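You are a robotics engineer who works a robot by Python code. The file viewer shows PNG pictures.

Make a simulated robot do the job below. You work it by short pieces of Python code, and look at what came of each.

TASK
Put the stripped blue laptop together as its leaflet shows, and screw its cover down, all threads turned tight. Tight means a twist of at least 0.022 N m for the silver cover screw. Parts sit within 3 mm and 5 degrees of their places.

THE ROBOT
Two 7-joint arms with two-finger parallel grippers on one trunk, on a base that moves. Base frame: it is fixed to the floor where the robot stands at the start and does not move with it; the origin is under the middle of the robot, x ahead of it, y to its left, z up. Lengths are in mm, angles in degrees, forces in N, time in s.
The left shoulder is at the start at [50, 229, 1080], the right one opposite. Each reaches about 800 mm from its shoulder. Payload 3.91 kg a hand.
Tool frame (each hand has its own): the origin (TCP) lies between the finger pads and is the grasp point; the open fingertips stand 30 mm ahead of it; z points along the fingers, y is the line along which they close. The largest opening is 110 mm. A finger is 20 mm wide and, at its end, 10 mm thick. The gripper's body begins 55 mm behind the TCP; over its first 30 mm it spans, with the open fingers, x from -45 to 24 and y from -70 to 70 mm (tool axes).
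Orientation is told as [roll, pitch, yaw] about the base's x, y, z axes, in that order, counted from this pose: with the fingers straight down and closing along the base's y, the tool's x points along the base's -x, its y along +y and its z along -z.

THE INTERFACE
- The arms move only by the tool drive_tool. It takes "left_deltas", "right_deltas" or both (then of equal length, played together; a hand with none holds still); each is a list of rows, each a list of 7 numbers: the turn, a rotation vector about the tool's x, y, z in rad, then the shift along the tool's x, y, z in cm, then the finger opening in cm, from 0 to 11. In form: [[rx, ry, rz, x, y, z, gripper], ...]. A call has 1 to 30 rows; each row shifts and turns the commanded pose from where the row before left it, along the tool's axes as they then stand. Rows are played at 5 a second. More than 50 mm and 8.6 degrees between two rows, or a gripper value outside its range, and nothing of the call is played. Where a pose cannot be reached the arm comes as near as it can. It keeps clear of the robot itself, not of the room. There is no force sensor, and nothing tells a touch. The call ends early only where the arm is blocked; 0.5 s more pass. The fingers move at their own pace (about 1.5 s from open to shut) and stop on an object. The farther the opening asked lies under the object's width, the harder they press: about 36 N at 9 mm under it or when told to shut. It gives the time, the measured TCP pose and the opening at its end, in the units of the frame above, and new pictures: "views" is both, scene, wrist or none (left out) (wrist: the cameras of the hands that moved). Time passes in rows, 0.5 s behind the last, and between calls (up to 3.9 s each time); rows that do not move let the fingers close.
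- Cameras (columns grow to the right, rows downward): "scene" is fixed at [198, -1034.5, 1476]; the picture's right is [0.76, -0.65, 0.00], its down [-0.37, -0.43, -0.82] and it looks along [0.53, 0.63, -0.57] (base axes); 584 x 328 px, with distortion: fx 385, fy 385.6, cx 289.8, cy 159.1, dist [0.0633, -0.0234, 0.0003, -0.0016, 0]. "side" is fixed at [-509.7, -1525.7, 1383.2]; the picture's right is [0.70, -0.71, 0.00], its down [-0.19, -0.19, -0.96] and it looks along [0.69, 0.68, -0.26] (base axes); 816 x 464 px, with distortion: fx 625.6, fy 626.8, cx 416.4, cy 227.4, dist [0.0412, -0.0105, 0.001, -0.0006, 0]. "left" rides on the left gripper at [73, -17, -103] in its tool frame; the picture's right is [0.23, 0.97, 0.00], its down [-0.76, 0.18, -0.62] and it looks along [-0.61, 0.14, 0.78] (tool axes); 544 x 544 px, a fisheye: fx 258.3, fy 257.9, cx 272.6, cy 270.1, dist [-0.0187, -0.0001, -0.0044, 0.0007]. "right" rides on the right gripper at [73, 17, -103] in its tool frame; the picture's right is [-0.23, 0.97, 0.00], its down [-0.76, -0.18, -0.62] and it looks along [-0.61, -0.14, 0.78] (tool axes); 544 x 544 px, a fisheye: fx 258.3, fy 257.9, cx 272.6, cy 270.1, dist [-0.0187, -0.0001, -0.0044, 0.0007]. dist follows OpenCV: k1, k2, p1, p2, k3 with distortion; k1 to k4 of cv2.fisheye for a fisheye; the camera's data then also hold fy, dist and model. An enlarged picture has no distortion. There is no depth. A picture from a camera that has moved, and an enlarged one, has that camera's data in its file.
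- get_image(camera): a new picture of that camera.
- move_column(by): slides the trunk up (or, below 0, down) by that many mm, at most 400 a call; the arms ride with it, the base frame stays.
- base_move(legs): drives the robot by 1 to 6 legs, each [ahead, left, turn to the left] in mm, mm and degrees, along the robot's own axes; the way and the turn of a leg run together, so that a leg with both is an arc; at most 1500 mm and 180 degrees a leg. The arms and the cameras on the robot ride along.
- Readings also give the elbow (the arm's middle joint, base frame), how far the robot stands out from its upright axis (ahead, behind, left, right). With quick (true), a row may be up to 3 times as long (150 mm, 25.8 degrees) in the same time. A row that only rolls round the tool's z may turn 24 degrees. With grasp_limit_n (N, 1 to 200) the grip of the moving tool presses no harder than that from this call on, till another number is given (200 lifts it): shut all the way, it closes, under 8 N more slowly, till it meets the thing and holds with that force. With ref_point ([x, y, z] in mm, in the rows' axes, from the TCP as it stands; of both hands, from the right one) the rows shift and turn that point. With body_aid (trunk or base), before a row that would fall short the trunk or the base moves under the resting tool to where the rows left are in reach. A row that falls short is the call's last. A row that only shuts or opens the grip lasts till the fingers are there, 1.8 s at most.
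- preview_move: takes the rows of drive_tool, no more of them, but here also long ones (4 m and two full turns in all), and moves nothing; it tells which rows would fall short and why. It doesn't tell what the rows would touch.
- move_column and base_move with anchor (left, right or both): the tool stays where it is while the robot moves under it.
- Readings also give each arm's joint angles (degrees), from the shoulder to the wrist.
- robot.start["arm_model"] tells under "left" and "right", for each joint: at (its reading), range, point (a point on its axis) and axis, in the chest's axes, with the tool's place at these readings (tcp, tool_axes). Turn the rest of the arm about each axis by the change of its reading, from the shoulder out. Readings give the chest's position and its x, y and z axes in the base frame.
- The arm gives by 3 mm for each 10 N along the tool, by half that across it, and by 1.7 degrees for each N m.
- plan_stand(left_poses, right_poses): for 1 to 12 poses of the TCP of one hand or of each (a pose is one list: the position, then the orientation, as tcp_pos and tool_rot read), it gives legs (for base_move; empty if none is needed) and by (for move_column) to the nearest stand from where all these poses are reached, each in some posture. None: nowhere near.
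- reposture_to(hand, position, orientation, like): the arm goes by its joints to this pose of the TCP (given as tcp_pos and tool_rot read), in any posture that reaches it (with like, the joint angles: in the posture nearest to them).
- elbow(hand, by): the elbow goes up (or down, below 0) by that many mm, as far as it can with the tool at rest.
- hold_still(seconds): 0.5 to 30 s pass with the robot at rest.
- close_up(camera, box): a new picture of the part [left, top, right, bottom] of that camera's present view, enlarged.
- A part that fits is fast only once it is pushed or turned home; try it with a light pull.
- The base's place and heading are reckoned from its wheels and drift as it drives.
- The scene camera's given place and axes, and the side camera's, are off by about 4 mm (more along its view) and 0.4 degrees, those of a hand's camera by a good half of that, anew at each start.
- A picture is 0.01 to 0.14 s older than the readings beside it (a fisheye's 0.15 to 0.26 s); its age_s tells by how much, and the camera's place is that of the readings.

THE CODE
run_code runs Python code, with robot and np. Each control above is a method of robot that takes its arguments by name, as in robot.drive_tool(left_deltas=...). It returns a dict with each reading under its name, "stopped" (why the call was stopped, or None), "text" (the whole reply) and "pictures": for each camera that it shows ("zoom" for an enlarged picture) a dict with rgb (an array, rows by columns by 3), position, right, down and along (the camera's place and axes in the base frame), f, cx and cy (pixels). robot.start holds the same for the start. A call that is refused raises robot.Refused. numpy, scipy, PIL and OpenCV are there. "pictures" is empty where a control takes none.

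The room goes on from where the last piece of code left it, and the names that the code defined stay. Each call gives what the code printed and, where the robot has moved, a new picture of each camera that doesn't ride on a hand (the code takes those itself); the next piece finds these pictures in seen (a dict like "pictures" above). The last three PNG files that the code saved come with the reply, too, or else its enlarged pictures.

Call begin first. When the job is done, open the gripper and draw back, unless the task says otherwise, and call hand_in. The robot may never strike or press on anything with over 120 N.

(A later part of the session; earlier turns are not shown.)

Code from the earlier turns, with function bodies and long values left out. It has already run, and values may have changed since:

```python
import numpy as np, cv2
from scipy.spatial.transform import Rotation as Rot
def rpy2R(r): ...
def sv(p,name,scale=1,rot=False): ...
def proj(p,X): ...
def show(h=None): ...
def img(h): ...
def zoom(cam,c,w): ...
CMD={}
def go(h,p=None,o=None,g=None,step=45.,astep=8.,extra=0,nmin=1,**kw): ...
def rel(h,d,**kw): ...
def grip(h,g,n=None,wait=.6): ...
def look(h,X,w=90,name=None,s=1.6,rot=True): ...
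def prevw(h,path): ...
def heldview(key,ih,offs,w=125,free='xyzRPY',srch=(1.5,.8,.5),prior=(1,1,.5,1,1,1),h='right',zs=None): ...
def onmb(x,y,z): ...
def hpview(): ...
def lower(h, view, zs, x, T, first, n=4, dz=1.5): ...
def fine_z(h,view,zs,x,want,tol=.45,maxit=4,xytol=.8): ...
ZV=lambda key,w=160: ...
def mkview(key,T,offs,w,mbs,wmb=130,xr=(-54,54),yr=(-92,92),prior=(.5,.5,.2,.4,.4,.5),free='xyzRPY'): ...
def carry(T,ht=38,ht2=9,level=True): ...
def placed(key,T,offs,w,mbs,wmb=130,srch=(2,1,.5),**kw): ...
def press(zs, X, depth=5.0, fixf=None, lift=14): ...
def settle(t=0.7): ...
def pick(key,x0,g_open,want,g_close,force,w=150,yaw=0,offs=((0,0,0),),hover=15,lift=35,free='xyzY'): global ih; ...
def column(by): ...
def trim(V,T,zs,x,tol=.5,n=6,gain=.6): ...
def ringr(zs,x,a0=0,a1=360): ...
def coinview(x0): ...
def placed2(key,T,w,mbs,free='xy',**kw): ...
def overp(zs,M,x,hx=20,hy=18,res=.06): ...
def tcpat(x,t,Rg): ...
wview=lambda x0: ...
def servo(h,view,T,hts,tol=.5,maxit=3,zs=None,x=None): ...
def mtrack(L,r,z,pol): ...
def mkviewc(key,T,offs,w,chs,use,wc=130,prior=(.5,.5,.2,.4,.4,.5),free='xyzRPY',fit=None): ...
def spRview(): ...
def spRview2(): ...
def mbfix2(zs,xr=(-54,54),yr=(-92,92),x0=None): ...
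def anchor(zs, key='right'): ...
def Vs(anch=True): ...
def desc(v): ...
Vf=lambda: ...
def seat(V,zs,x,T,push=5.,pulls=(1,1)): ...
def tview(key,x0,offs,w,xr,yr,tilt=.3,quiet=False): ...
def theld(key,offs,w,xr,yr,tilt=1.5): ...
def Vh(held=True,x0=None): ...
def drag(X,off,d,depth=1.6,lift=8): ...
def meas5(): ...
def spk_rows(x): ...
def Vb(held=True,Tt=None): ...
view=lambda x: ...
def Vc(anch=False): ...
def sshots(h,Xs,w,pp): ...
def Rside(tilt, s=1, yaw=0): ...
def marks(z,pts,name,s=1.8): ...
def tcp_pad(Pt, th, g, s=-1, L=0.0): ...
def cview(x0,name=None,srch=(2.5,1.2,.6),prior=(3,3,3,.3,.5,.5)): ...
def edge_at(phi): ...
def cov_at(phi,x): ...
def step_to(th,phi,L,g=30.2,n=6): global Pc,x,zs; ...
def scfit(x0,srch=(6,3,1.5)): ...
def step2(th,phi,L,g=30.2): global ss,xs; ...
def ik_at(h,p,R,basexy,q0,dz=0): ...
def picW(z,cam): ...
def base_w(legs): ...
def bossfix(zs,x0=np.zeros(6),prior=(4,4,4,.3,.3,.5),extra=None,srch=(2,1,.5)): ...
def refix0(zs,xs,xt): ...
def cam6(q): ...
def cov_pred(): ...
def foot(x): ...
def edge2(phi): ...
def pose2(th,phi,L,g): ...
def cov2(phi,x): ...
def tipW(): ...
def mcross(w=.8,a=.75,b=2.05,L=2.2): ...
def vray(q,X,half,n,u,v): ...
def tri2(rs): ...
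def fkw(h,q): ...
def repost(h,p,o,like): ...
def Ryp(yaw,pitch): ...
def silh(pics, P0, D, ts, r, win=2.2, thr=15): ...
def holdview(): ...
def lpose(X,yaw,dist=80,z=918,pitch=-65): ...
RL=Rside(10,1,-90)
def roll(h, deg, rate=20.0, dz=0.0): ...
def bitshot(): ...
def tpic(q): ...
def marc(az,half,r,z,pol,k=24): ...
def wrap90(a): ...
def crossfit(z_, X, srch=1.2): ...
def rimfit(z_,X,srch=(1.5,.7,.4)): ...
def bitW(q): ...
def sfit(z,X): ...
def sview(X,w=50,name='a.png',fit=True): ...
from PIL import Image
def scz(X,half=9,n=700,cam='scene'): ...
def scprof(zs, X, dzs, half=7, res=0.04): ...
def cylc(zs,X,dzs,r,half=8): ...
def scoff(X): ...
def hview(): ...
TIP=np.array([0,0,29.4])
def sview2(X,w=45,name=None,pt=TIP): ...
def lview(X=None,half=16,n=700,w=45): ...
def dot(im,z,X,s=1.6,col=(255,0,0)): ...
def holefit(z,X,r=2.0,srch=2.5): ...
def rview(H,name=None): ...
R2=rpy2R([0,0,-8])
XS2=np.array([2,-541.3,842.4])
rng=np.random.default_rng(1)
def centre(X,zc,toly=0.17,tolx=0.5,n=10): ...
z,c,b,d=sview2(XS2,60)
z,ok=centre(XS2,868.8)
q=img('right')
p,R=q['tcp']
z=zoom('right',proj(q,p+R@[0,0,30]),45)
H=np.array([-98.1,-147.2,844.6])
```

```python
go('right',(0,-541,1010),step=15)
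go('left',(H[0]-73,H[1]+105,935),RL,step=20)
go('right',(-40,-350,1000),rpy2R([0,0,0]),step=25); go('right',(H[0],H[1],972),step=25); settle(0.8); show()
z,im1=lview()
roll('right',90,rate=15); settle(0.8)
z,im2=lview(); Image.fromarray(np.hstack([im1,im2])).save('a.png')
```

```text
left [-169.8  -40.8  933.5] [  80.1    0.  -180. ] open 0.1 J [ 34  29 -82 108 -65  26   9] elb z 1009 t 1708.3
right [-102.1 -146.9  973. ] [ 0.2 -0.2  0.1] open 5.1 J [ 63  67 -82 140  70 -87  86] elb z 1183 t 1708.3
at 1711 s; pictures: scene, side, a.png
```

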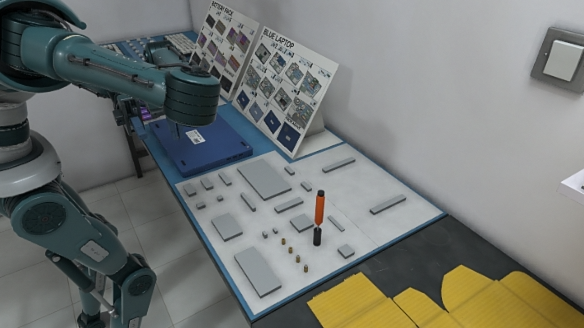

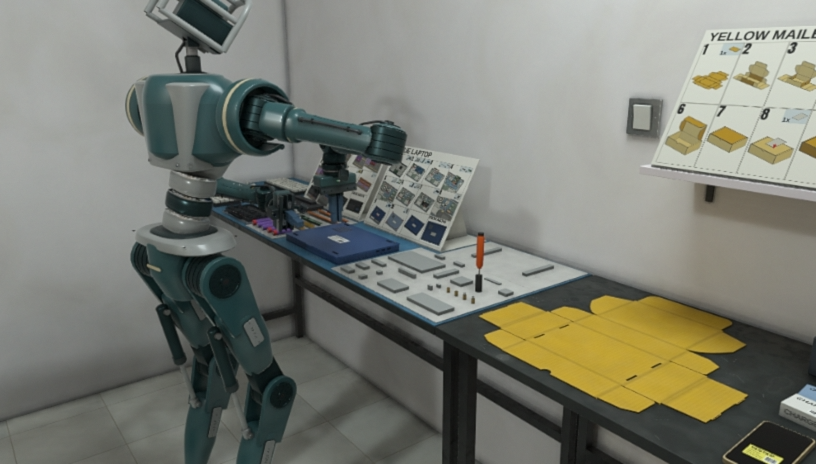

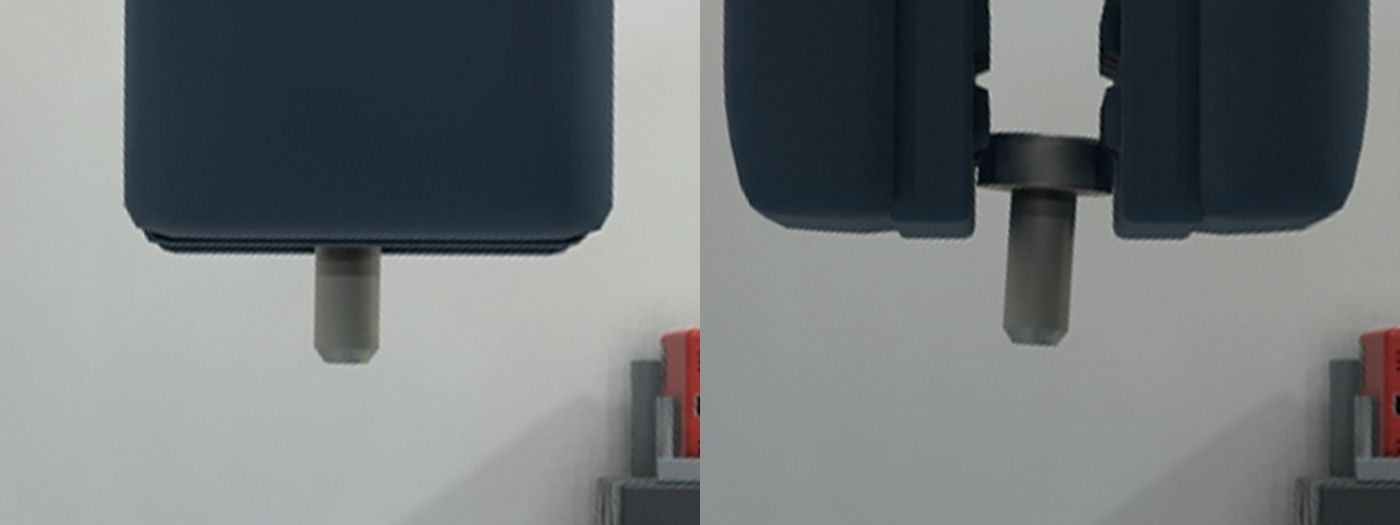

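```python
ST=np.array([-0.95,-0.45,34.5])
def approach(H,h=4.0):
    go('right',(CMD['right'][0][0],CMD['right'][0][1],H[2]+ST[2]+24),step=15); settle(0.8)
    z,c,b=rview(H); d=c-b
    rel('right',(d[0],d[1],0)); rel('right',(0,0,-24+h),step=5); settle(0.8)
    both(H,c)
def both(H,c=None):
    z,c,b=rview(H if c is None else c,'a.png')
    zl,im=lview(H+[0,0,2],half=10,n=800); Image.fromarray(im).save('c.png'); print(CMD['right'][0])
approach(H)
```

```text
R: hole [ -97.3  -145.45  844.6 ] q 0.69 tip [ -98.85 -145.48  870.11] d [  1.55   0.03 -25.51] cmd-z tip height 24.0
R: hole [ -99.4 -148.1  844.6] q 0.24 tip [ -96.57 -145.2   851.32] d [-2.83 -2.9  -6.72] cmd-z tip height 4.0
[ -96.545 -147.167  883.1  ]
at 1716 s; pictures: scene, side, a.png, c.png
```

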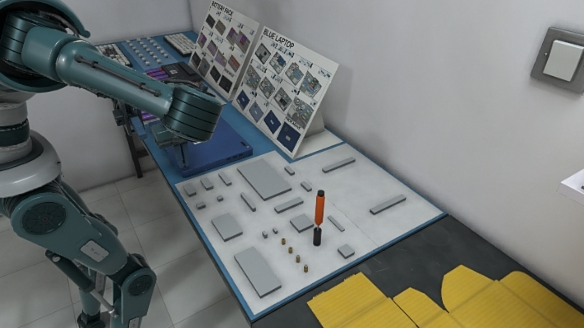

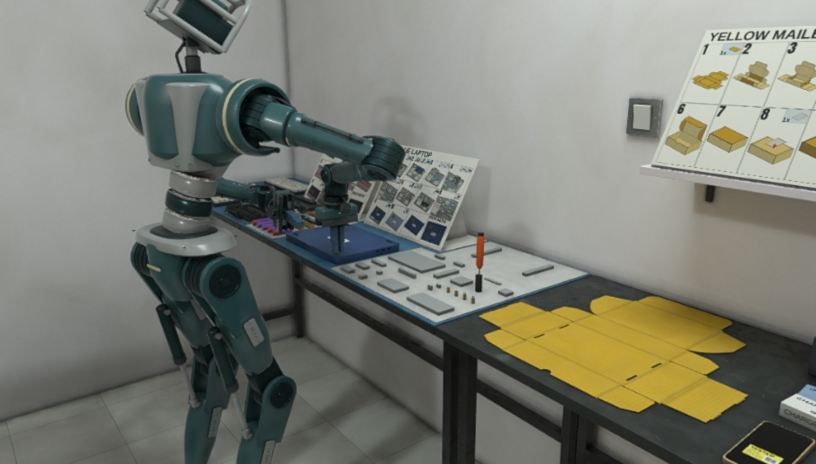

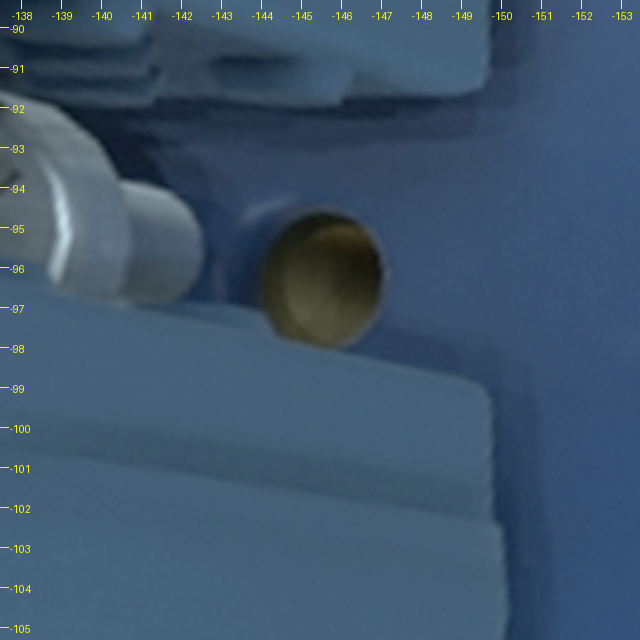

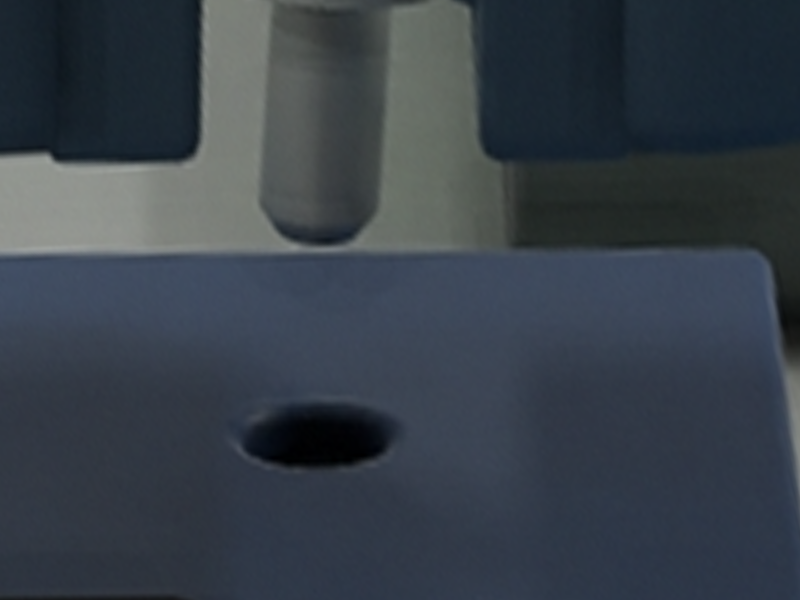

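```python
rel('right',(0,-0.3,-5),step=1.5); settle(0.8); both(H,H+[1.5,2,0])
```

```text
R: hole [ -95.6  -142.45  844.6 ] q 0.15 tip [ -97.3  -145.71  845.4 ] d [ 1.7   3.26 -0.8 ] cmd-z tip height -1.0
[ -96.545 -147.467  878.1  ]
at 1718 s; pictures: scene, side, a.png, c.png
```

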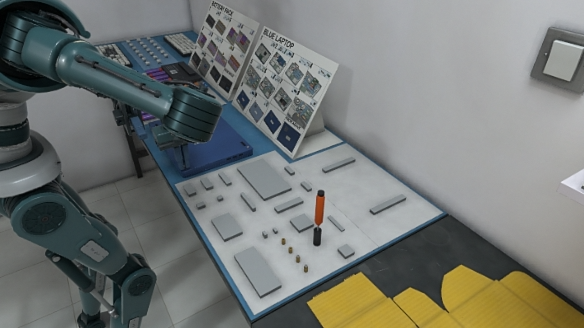

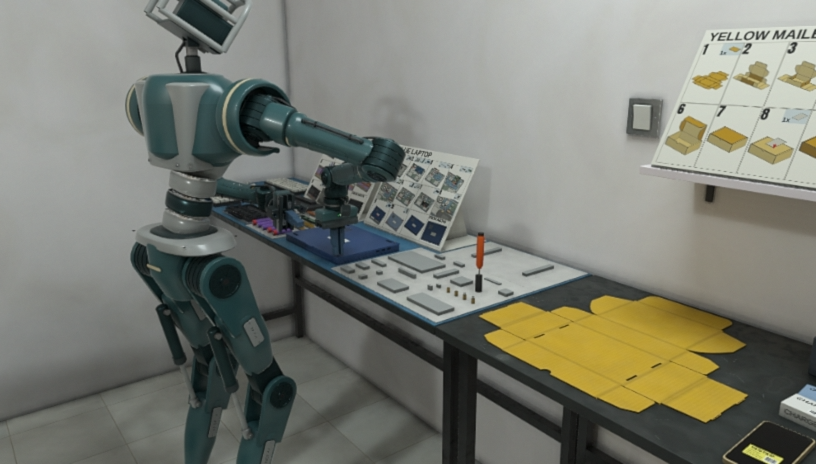

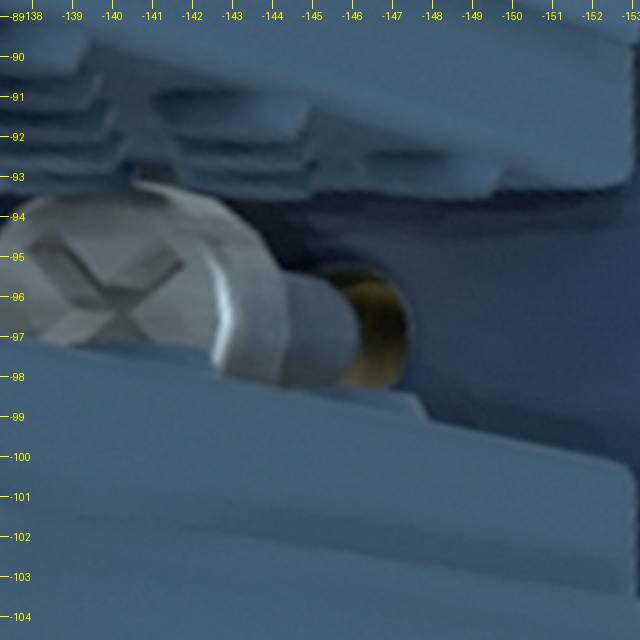

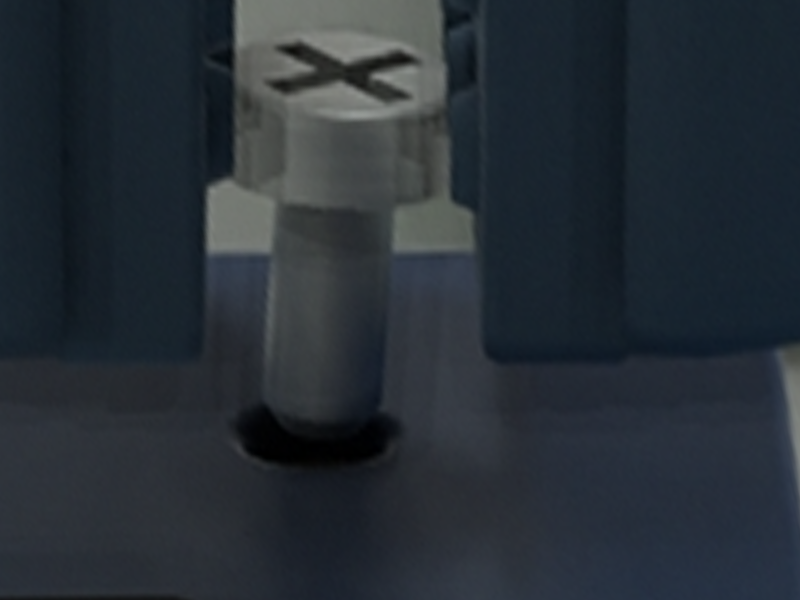

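```python
rel('right',(0.05,0,-1.7),step=0.5); settle(0.7); zl,im1=lview(H+[0,0,2],half=10,n=700)
rel('right',(0.05,0,-1.4),step=0.5); settle(0.7); zl,im2=lview(H+[0,0,2],half=10,n=700); show('right')
Image.fromarray(np.hstack([im1,im2])).save('c.png')
```

```text
right [ -99.1 -147.7  876.1] [-0.1 -0.2 90.4] open 5.1 J [ 56  63 -94 130  55 -75  -4] elb z 1152 t 1720.9
at 1721 s; pictures: scene, side, c.png
```

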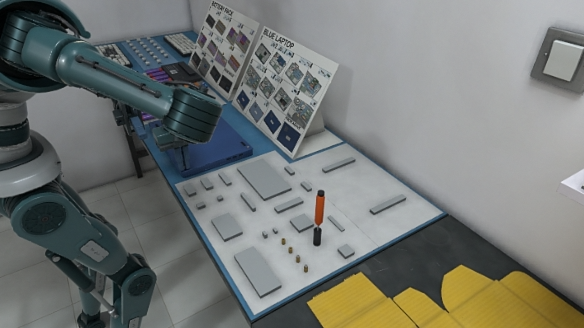

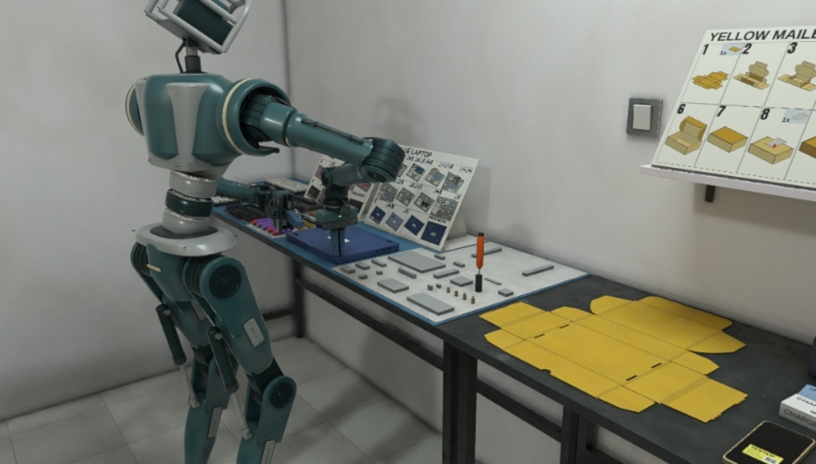

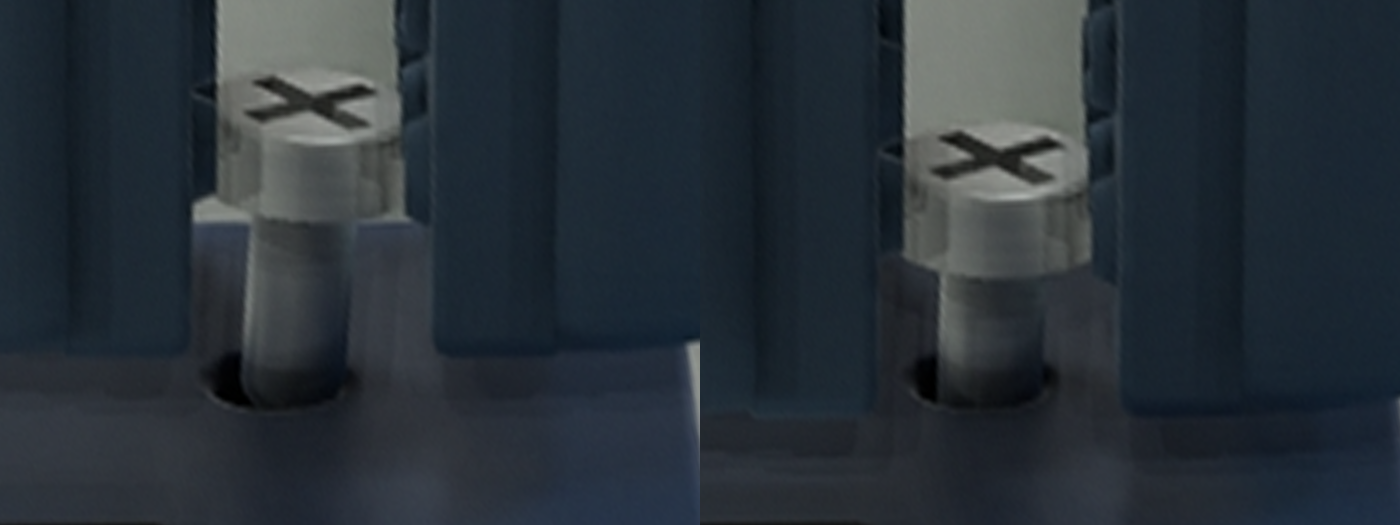

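```python
rel('right',(0.1,0,-0.7),step=0.5); settle(0.5)
grip('right',11,wait=0.9); rel('right',(0,0,4),step=1.5); settle(0.7)
zl,im2=lview(H+[0,0,2],half=10,n=700); Image.fromarray(im2).save('c.png'); print(CMD['right'][0])
```

```text
[ -96.345 -147.467  878.3  ]
at 1725 s; pictures: scene, side, c.png
```

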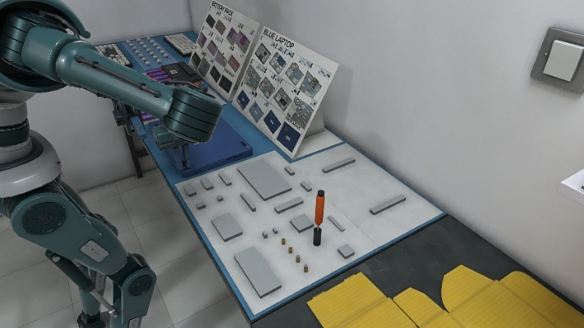

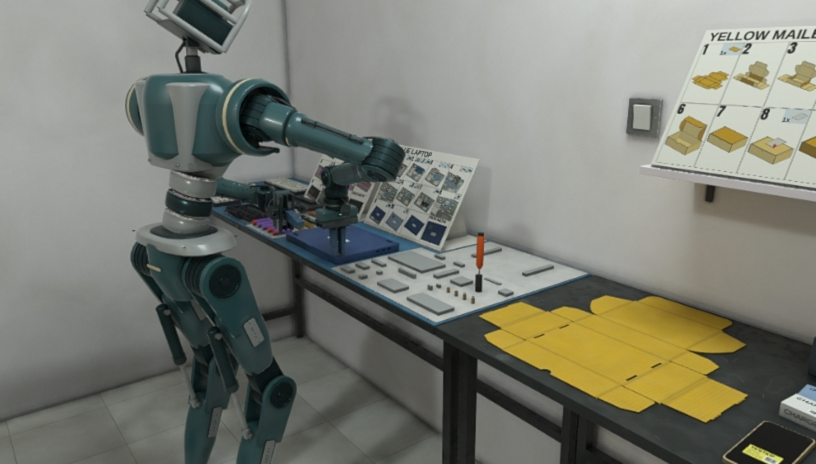

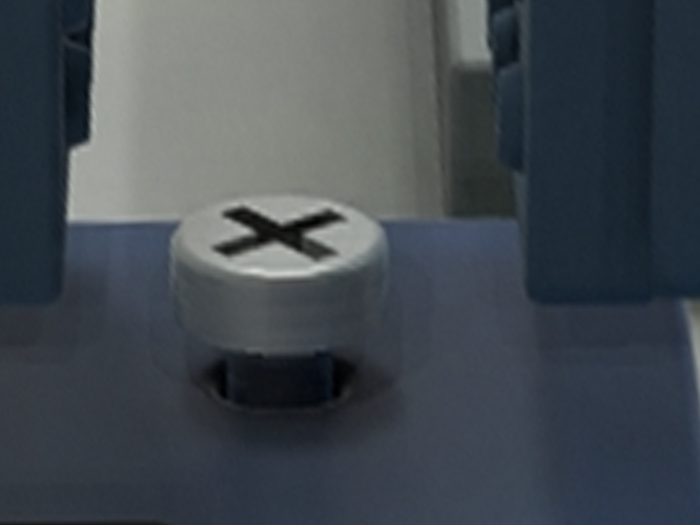

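```python
rel('right',(0,0,12),step=4); go('right',(H[0],H[1],975),g=14,step=25)
R3=rpy2R([0,0,18])
go('right',(-40,-350,1000),R3,step=30); go('right',(0.5,-571.4,1010),R3,step=30)
def fetch(X):
    go('right',(X[0],X[1],925),step=20); go('right',(X[0],X[1],890),step=8); settle(0.7); show('right')
    z,c,b,d=sview2(X,60); X=c[:3].copy()
    rel('right',(d[0],d[1],868.6-CMD['right'][0][2]),step=4); settle(0.8)
    z,ok=centre(X,868.6,n=14); sv(z['rgb'],'a.png'); print(ok,CMD['right'][0])
    look('scene',np.array([35,-560,920.]),150,'c',2)
    return ok
ok=fetch(np.array([0.8,-571.2,842.4]))
```

```text
right [   0.4 -571.1  892.5] [ 0.  -0.2 18.2] open 14.2 J [ 58  92 -94  72 104 -57 -29] elb z 1240 t 1738.0
cross [   2.27 -570.02  842.4 ] ang 0.4 tip [   1.86 -570.5   863.5 ] d [  0.41   0.48 -21.1 ] d(cmd z) [-1.    0.33] dz -2.9
cross [   1.11 -570.33  842.4 ] ang 0.3 tip [   0.64 -569.98  840.39] d [ 0.47 -0.36  2.01] d(cmd z) [-0.21 -0.42] dz -1.19
   tool off [-0.01 -0.41]
cross [   1.18 -570.38  842.4 ] ang 0.3 tip [   0.66 -570.1   840.5 ] d [ 0.51 -0.28  1.9 ] d(cmd z) [-0.21 -0.34] dz -1.26
   tool off [-0.05 -0.34]
cross [   1.17 -570.32  842.4 ] ang 0.4 tip [   0.65 -569.99  840.5 ] d [ 0.52 -0.33  1.9 ] d(cmd z) [-0.41 -0.41] dz -1.63
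   tool off [ 0.06 -0.37]
cross [   1.32 -569.63  842.4 ] ang 0.3 tip [   0.33 -570.21  840.32] d [0.99 0.58 2.08] d(cmd z) [0.44 0.53] dz -0.94
   tool off [-0.85  0.3 ]
cross [   0.7  -570.97  842.4 ] ang 0.1 tip [   1.43 -571.13  839.85] d [-0.73  0.16  2.55] d(cmd z) [-1.08  0.13] dz -0.62
   tool off [0.82 0.42]
cross [   0.96 -570.76  842.4 ] ang 0.2 tip [   0.9  -570.43  839.79] d [ 0.06 -0.32  2.61] d(cmd z) [-0.34 -0.36] dz -0.71
   tool off [ 0.24 -0.28]
cross [   1.66 -570.97  842.4 ] ang 0.2 tip [   2.24 -571.19  840.08] d [-0.58  0.22  2.32] d(cmd z) [-0.96  0.18] dz -0.68
   tool off [0.67 0.43]
cross [   1.06 -570.13  842.4 ] ang 0.5 tip [   0.1  -570.74  840.27] d [0.96 0.61 2.13] d(cmd z) [0.27 0.54] dz -1.21
   tool off [-0.76  0.36]
cross [   1.07 -570.1   842.4 ] ang 0.3 tip [   0.2  -570.61  840.28] d [0.87 0.51 2.12] d(cmd z) [0.23 0.44] dz -1.11
   tool off [-0.67  0.28]
cross [   2.6 -569.8  842.4] ang 2.9 tip [  -0.09 -569.45  839.32] d [ 2.69 -0.35  3.08] d(cmd z) [ 2.47 -0.37] dz -0.37
   tool off [-2.34 -1.14]
cross [   1.22 -569.67  842.4 ] ang 0.1 tip [   2.09 -569.72  839.87] d [-0.87  0.05  2.53] d(cmd z) [-1.29  0.01] dz -0.74
   tool off [1.02 0.36]
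cross [   1.22 -569.71  842.4 ] ang 0.1 tip [   1.99 -569.85  839.87] d [-0.77  0.14  2.53] d(cmd z) [-1.26  0.09] dz -0.87
   tool off [0.93 0.42]
cross [   1.35 -569.84  842.4 ] ang 0.4 tip [   0.69 -569.57  840.79] d [ 0.65 -0.27  1.61] d(cmd z) [-0.35 -0.36] dz -1.76
   tool off [-0.05 -0.34]
cross [   1.37 -569.79  842.4 ] ang 0.2 tip [   0.79 -569.43  840.8 ] d [ 0.57 -0.35  1.6 ] d(cmd z) [-0.24 -0.43] dz -1.43
   tool off [-0.04 -0.42]
False [   1.195 -570.991  868.446]
at 1756 s; pictures: scene, side, a.png, c.png
```

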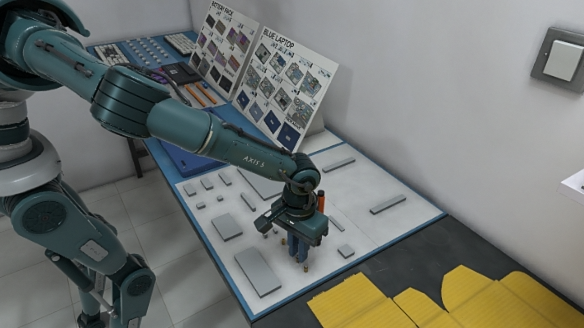

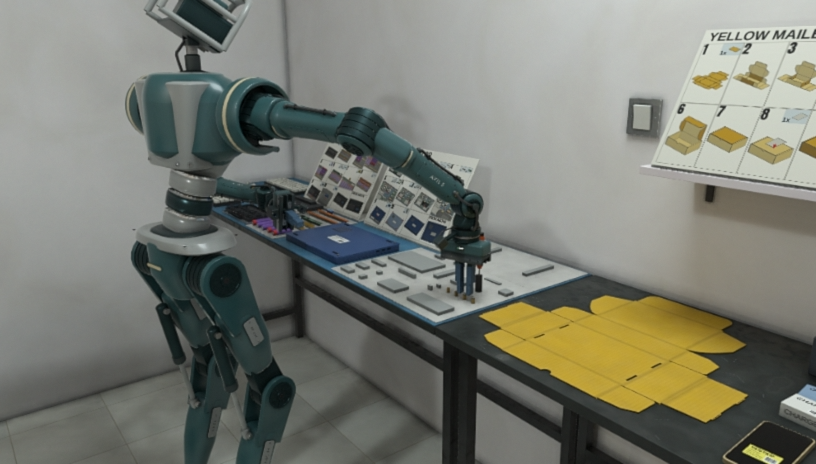

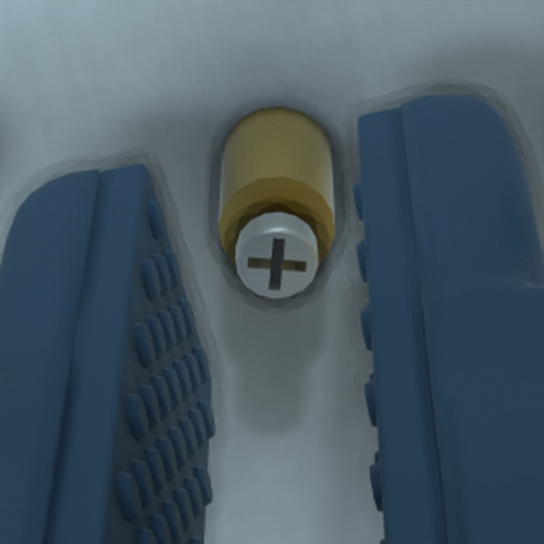

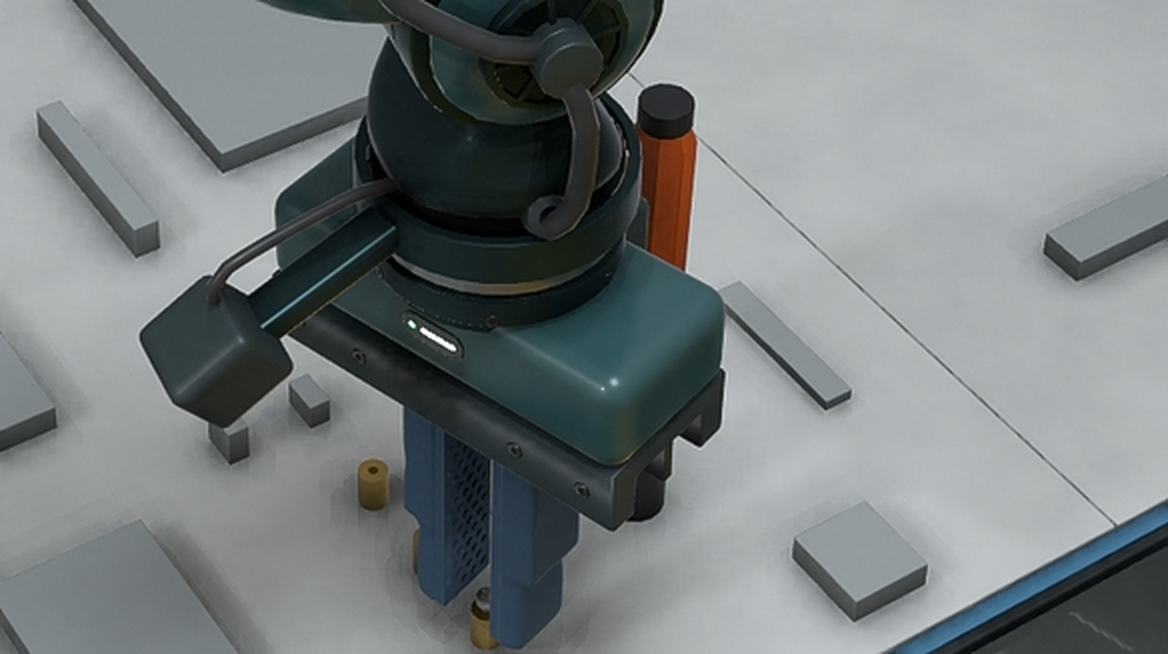

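```python
def centre(X,zc,Rn=None,toly=0.17,tolx=0.9,n=14,y0=0.07):
    Rn=CMD['right'][1].copy() if Rn is None else Rn
    for i in range(n):
        q=img('right'); z=zoom('right',proj(q,X),45); p,R=z['tcp']; b=p+R@TIP
        c=crossfit(z,X); c=crossfit(z,np.r_[c[:2],X[2]]); c=crossfit(z,np.r_[c[:2],X[2]])
        dz=0.5*(CMD['right'][0][2]+0.6-p[2]); v=c[:3]-z['position']; cc=c[:3]+np.r_[v[:2]/(-v[2])*dz,0]
        dt=R.T@np.r_[(cc-b)[:2],0]; dt[1]-=y0
        print('   tool off',dt[:2].round(2),'z',p[2].round(1))
        if abs(dt[1])<toly and abs(dt[0])<tolx: return z,True
        s=R@np.array([np.clip(0.4*dt[0],-0.5,0.5),np.clip(0.5*dt[1],-0.5,0.5),0])
        Rd=Rot.from_rotvec(np.radians(np.r_[rng.uniform(-0.2,0.2,2),0])).as_matrix()@Rn
        tip=CMD['right'][0]+CMD['right'][1]@TIP+s
        p=tip-Rd@TIP; p[2]=zc+rng.uniform(-0.3,0.3)
        go('right',p,Rd); settle(0.7)
    return z,False
X3=np.array([1.2,-570.2,842.4])
z,ok=centre(X3,868.2,R3); sv(z['rgb'],'a.png'); print(ok,CMD['right'][0])
```

```text
tool off [0.13 0.9 ] z 868.8
   tool off [-0.89  0.12] z 869.9
True [   1.105 -570.577  868.477]
at 1757 s; pictures: scene, side, a.png
```

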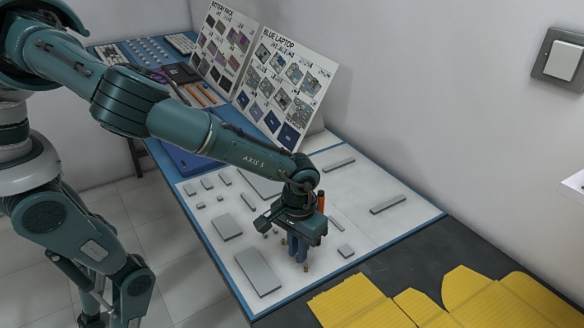

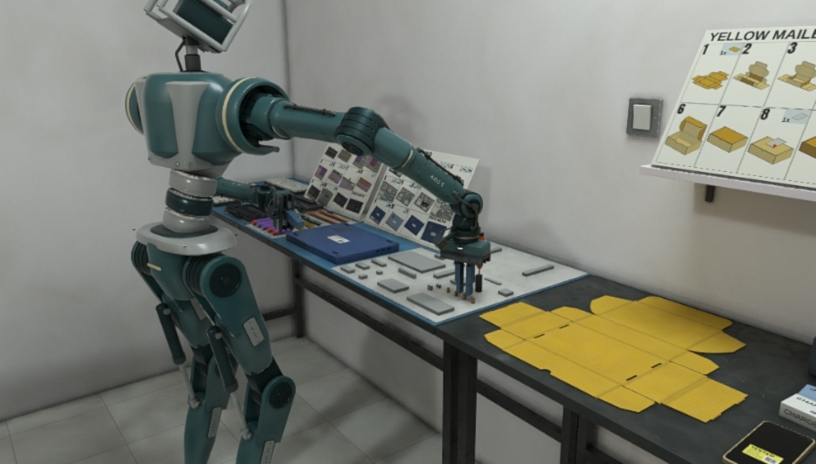

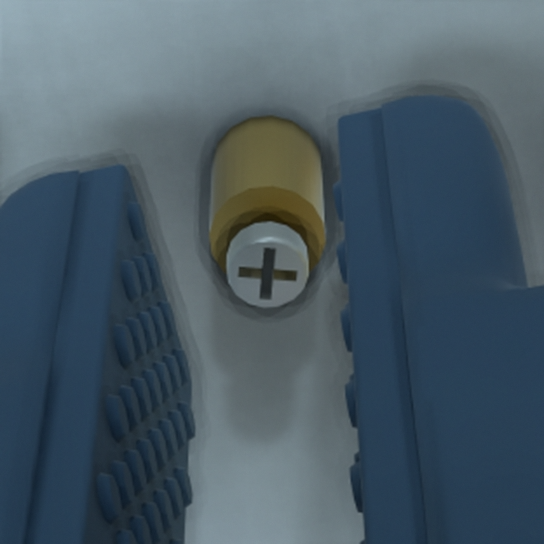

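```python
grip('right',9,25,wait=0.5); grip('right',0,25,wait=1.0); show('right')
rel('right',(0,0,8),step=1.5); rel('right',(0,0,22),step=5); settle(0.8)
q=img('right'); p,R=q['tcp']; z=zoom('right',proj(q,p+R@[0,0,30]),45); sv(z['rgb'],'a.png')
H=np.array([-98.1,148.8,844.6])
prevw('left',[((H[0]-73,H[1]+105,935),RL)])
prevw('right',[((1,-571,1010),R3),((-20,-350,1000),rpy2R([0,0,0])),((-20,-147,985),rpy2R([0,0,20])),((H[0],H[1],975),rpy2R([0,0,90])),((H[0],H[1],875),rpy2R([0,0,90]))])
```

```text
right [   0.2 -571.4  868.6] [ 0.4  0.2 18.1] open 5.4 J [ 56  90 -95  69 106 -54 -30] elb z 1232 t 1759.7
every row is in reach
right hand would fall short: row 13 (row 13: the arm would meet the other arm; short by 73.0 mm and 0.0 degrees; the last pose is in reach with the trunk moved by -100.0 mm; with body_aid the robot looks for a place from which the rows are in reach)
at 1764 s; pictures: scene, side, a.png
```

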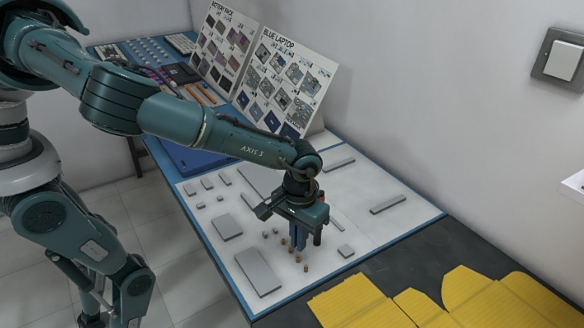

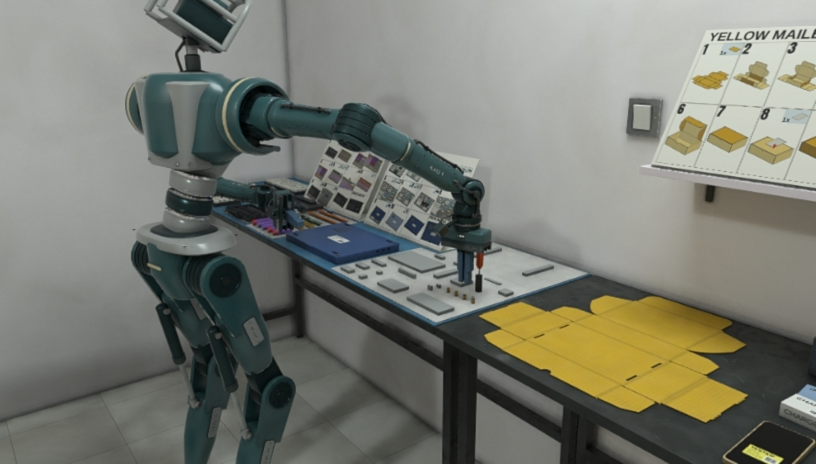

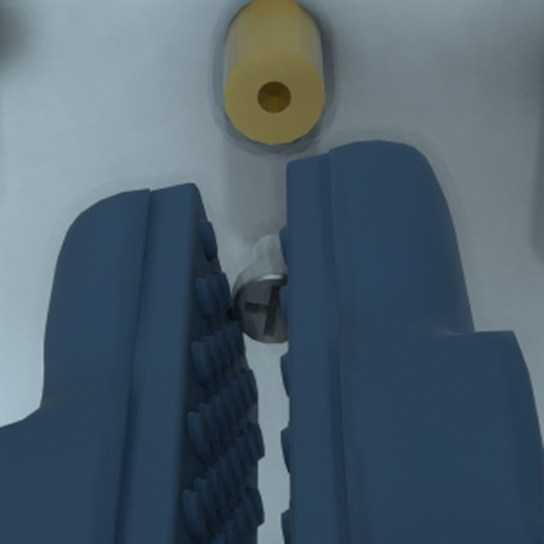

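```python
go('right',(1,-571,1010),step=15)
go('left',(H[0]-73,-42,1000),RL,step=20)
go('left',(H[0]-73,H[1]+105,1000),RL,step=25); settle(0.6); show()
look('side',np.array([0,330,860.]),260,'a',1.6)
look('scene',np.array([0,330,860.]),200,'b',2)
```

```text
left [-170.4  254.  1001. ] [  80.1    0.  -180. ] open 0.1 J [ 27  70 -56 108 -29  65 -16] elb z 1140 t 1771.8
right [   1.3 -571.8 1009.7] [ 0.4  0.2 18.1] open 5.4 J [ 65 101 -79  80  97 -78 -26] elb z 1265 t 1771.8
at 1772 s; pictures: scene, side, a.png, b.png
```

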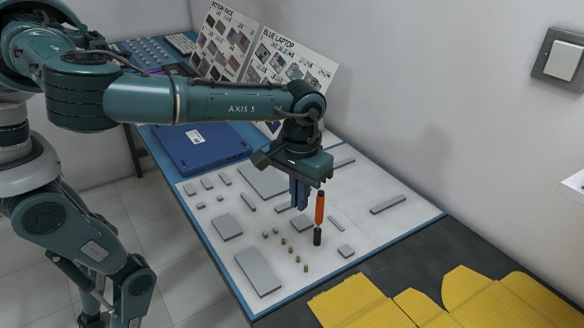

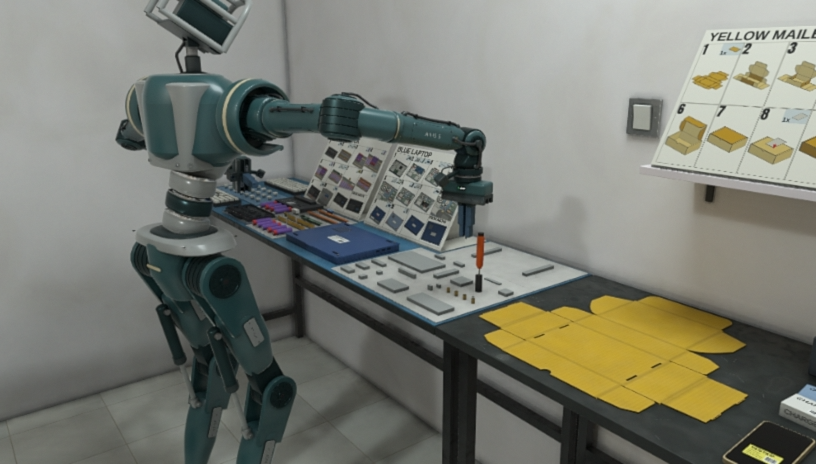

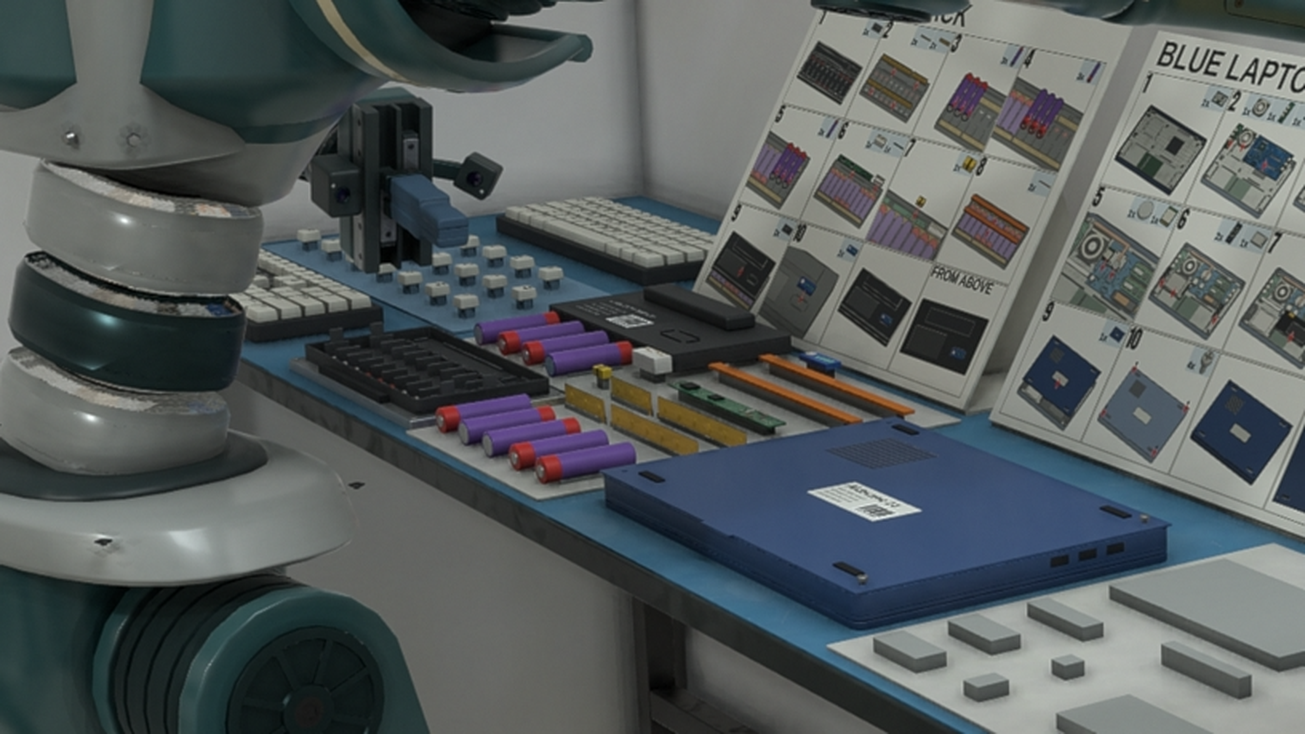

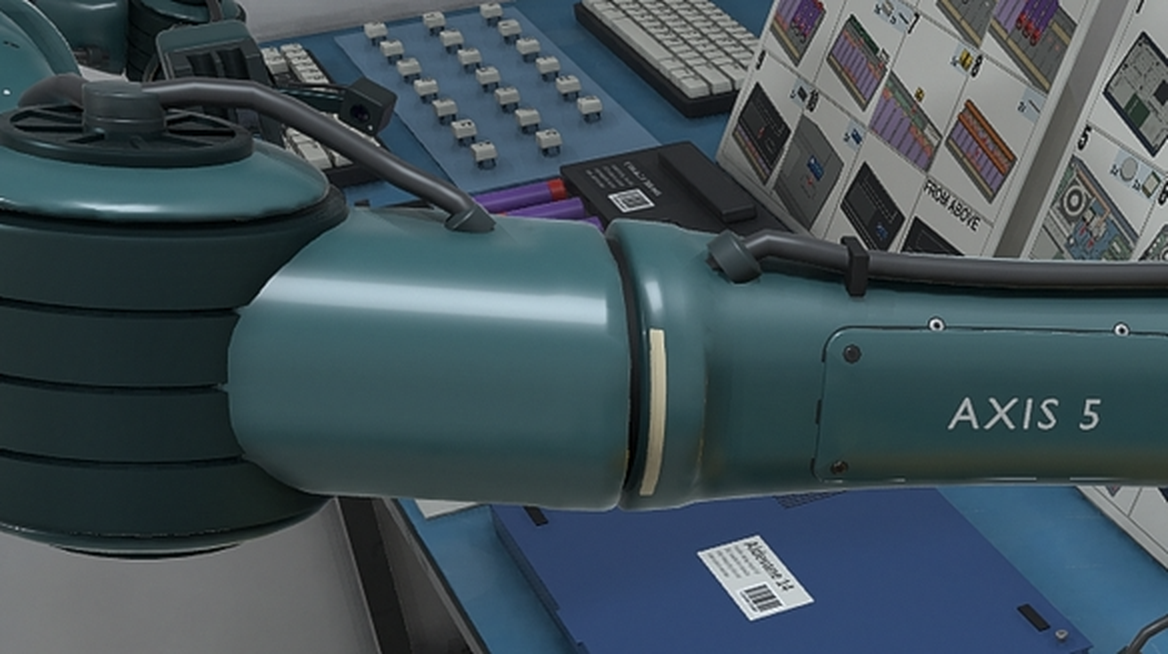

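```python
go('left',(H[0]-73,H[1]+105,938),RL,step=15)
prevw('right',[((-20,-350,1000),rpy2R([0,0,0])),((-20,-147,985),rpy2R([0,0,0])),((H[0],H[1],975),rpy2R([0,0,0])),((H[0],H[1],975),rpy2R([0,0,90])),((H[0],H[1],875),rpy2R([0,0,90]))])
prevw('right',[((-20,-350,1000),rpy2R([0,0,20])),((-20,-147,985),rpy2R([0,0,60])),((H[0],H[1],975),rpy2R([0,0,90])),((H[0],H[1],975),rpy2R([0,0,180])),((H[0],H[1],975),rpy2R([0,0,90])),((H[0],H[1],875),rpy2R([0,0,90]))])
```

```text
every row is in reach
every row is in reach
at 1774 s; pictures: scene, side
```

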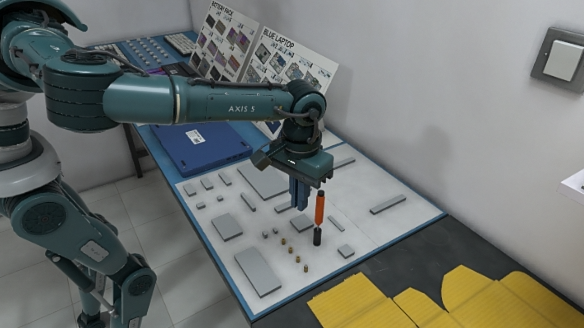

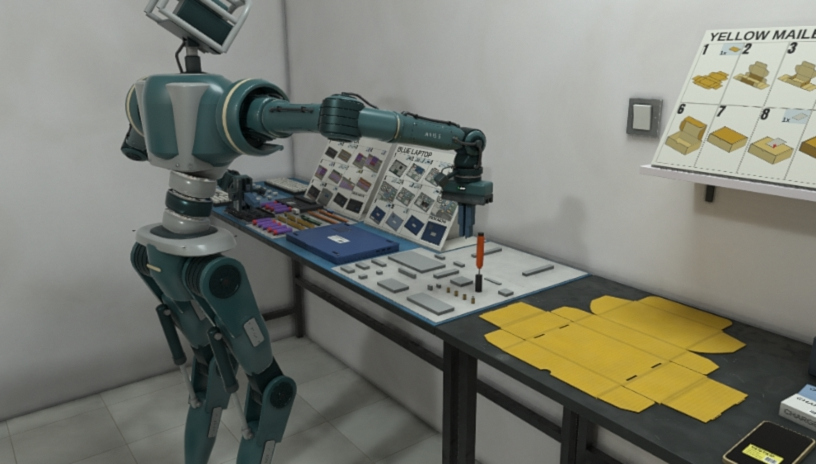

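```python
go('right',(-20,-350,1000),rpy2R([0,0,0]),step=25); go('right',(-20,-147,985),step=25); go('right',(H[0],H[1],975),step=25); settle(0.8); show()
z,im1=lview()
roll('right',90,rate=15); settle(0.8)
z,im2=lview(); Image.fromarray(np.hstack([im1,im2])).save('a.png')
```

```text
left [-169.7  254.5  938.2] [  80.1    0.  -180. ] open 0.1 J [ 23  64 -58  99 -32  67 -23] elb z 1108 t 1783.4
right [-101.3  148.9  976.5] [ 0.2 -0.2  0.2] open 5.4 J [ 72   5 -86  99  72 -95 106] elb z 1146 t 1783.4
at 1786 s; pictures: scene, side, a.png
```

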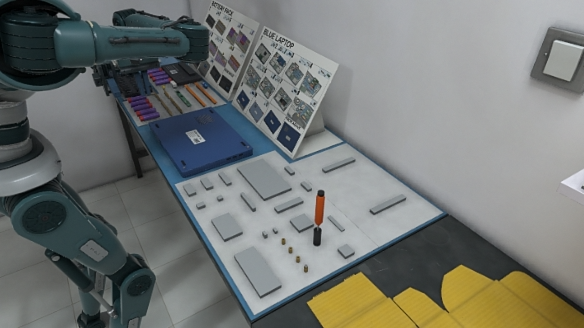

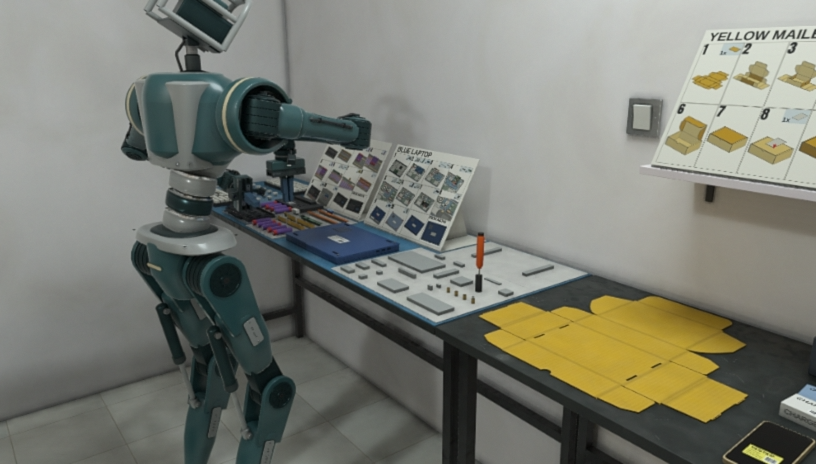

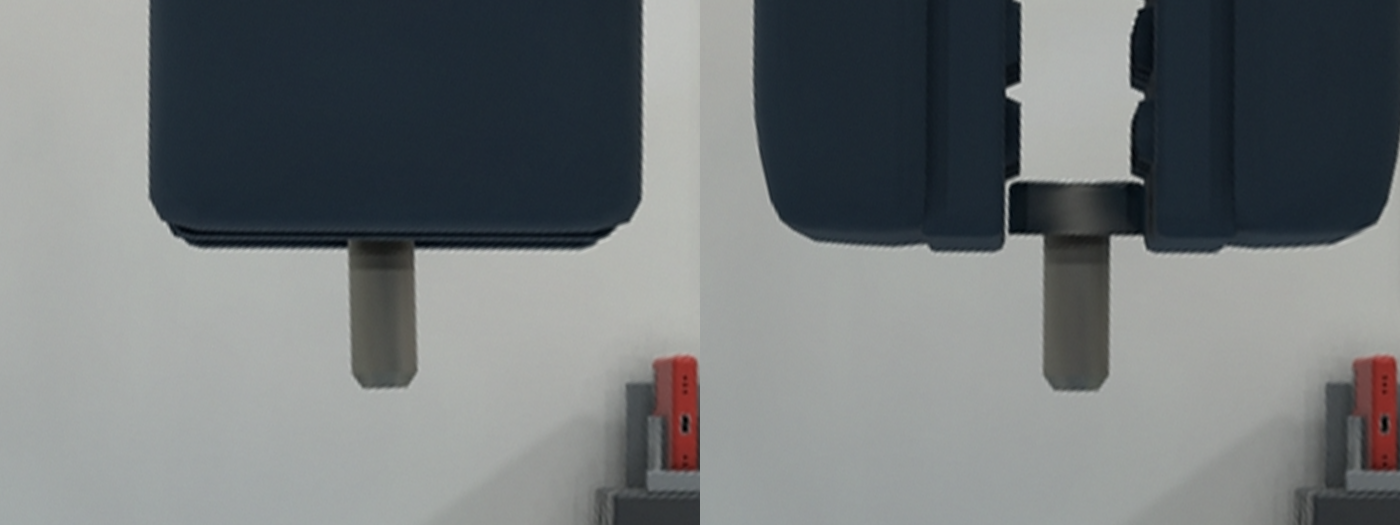

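```python
ST=np.array([-0.5,0,35.9]); approach(H,3.5)
```

```text
R: hole [-98.65 149.75 844.6 ] q 0.71 tip [-99.93 149.95 870.46] d [  1.28  -0.2  -25.86] cmd-z tip height 24.0
R: hole [-99.  149.9 844.6] q 0.34 tip [-99.12 150.64 849.38] d [ 0.12 -0.74 -4.78] cmd-z tip height 3.5
[-96.817 148.602 884.   ]
at 1792 s; pictures: scene, side, a.png, c.png
```

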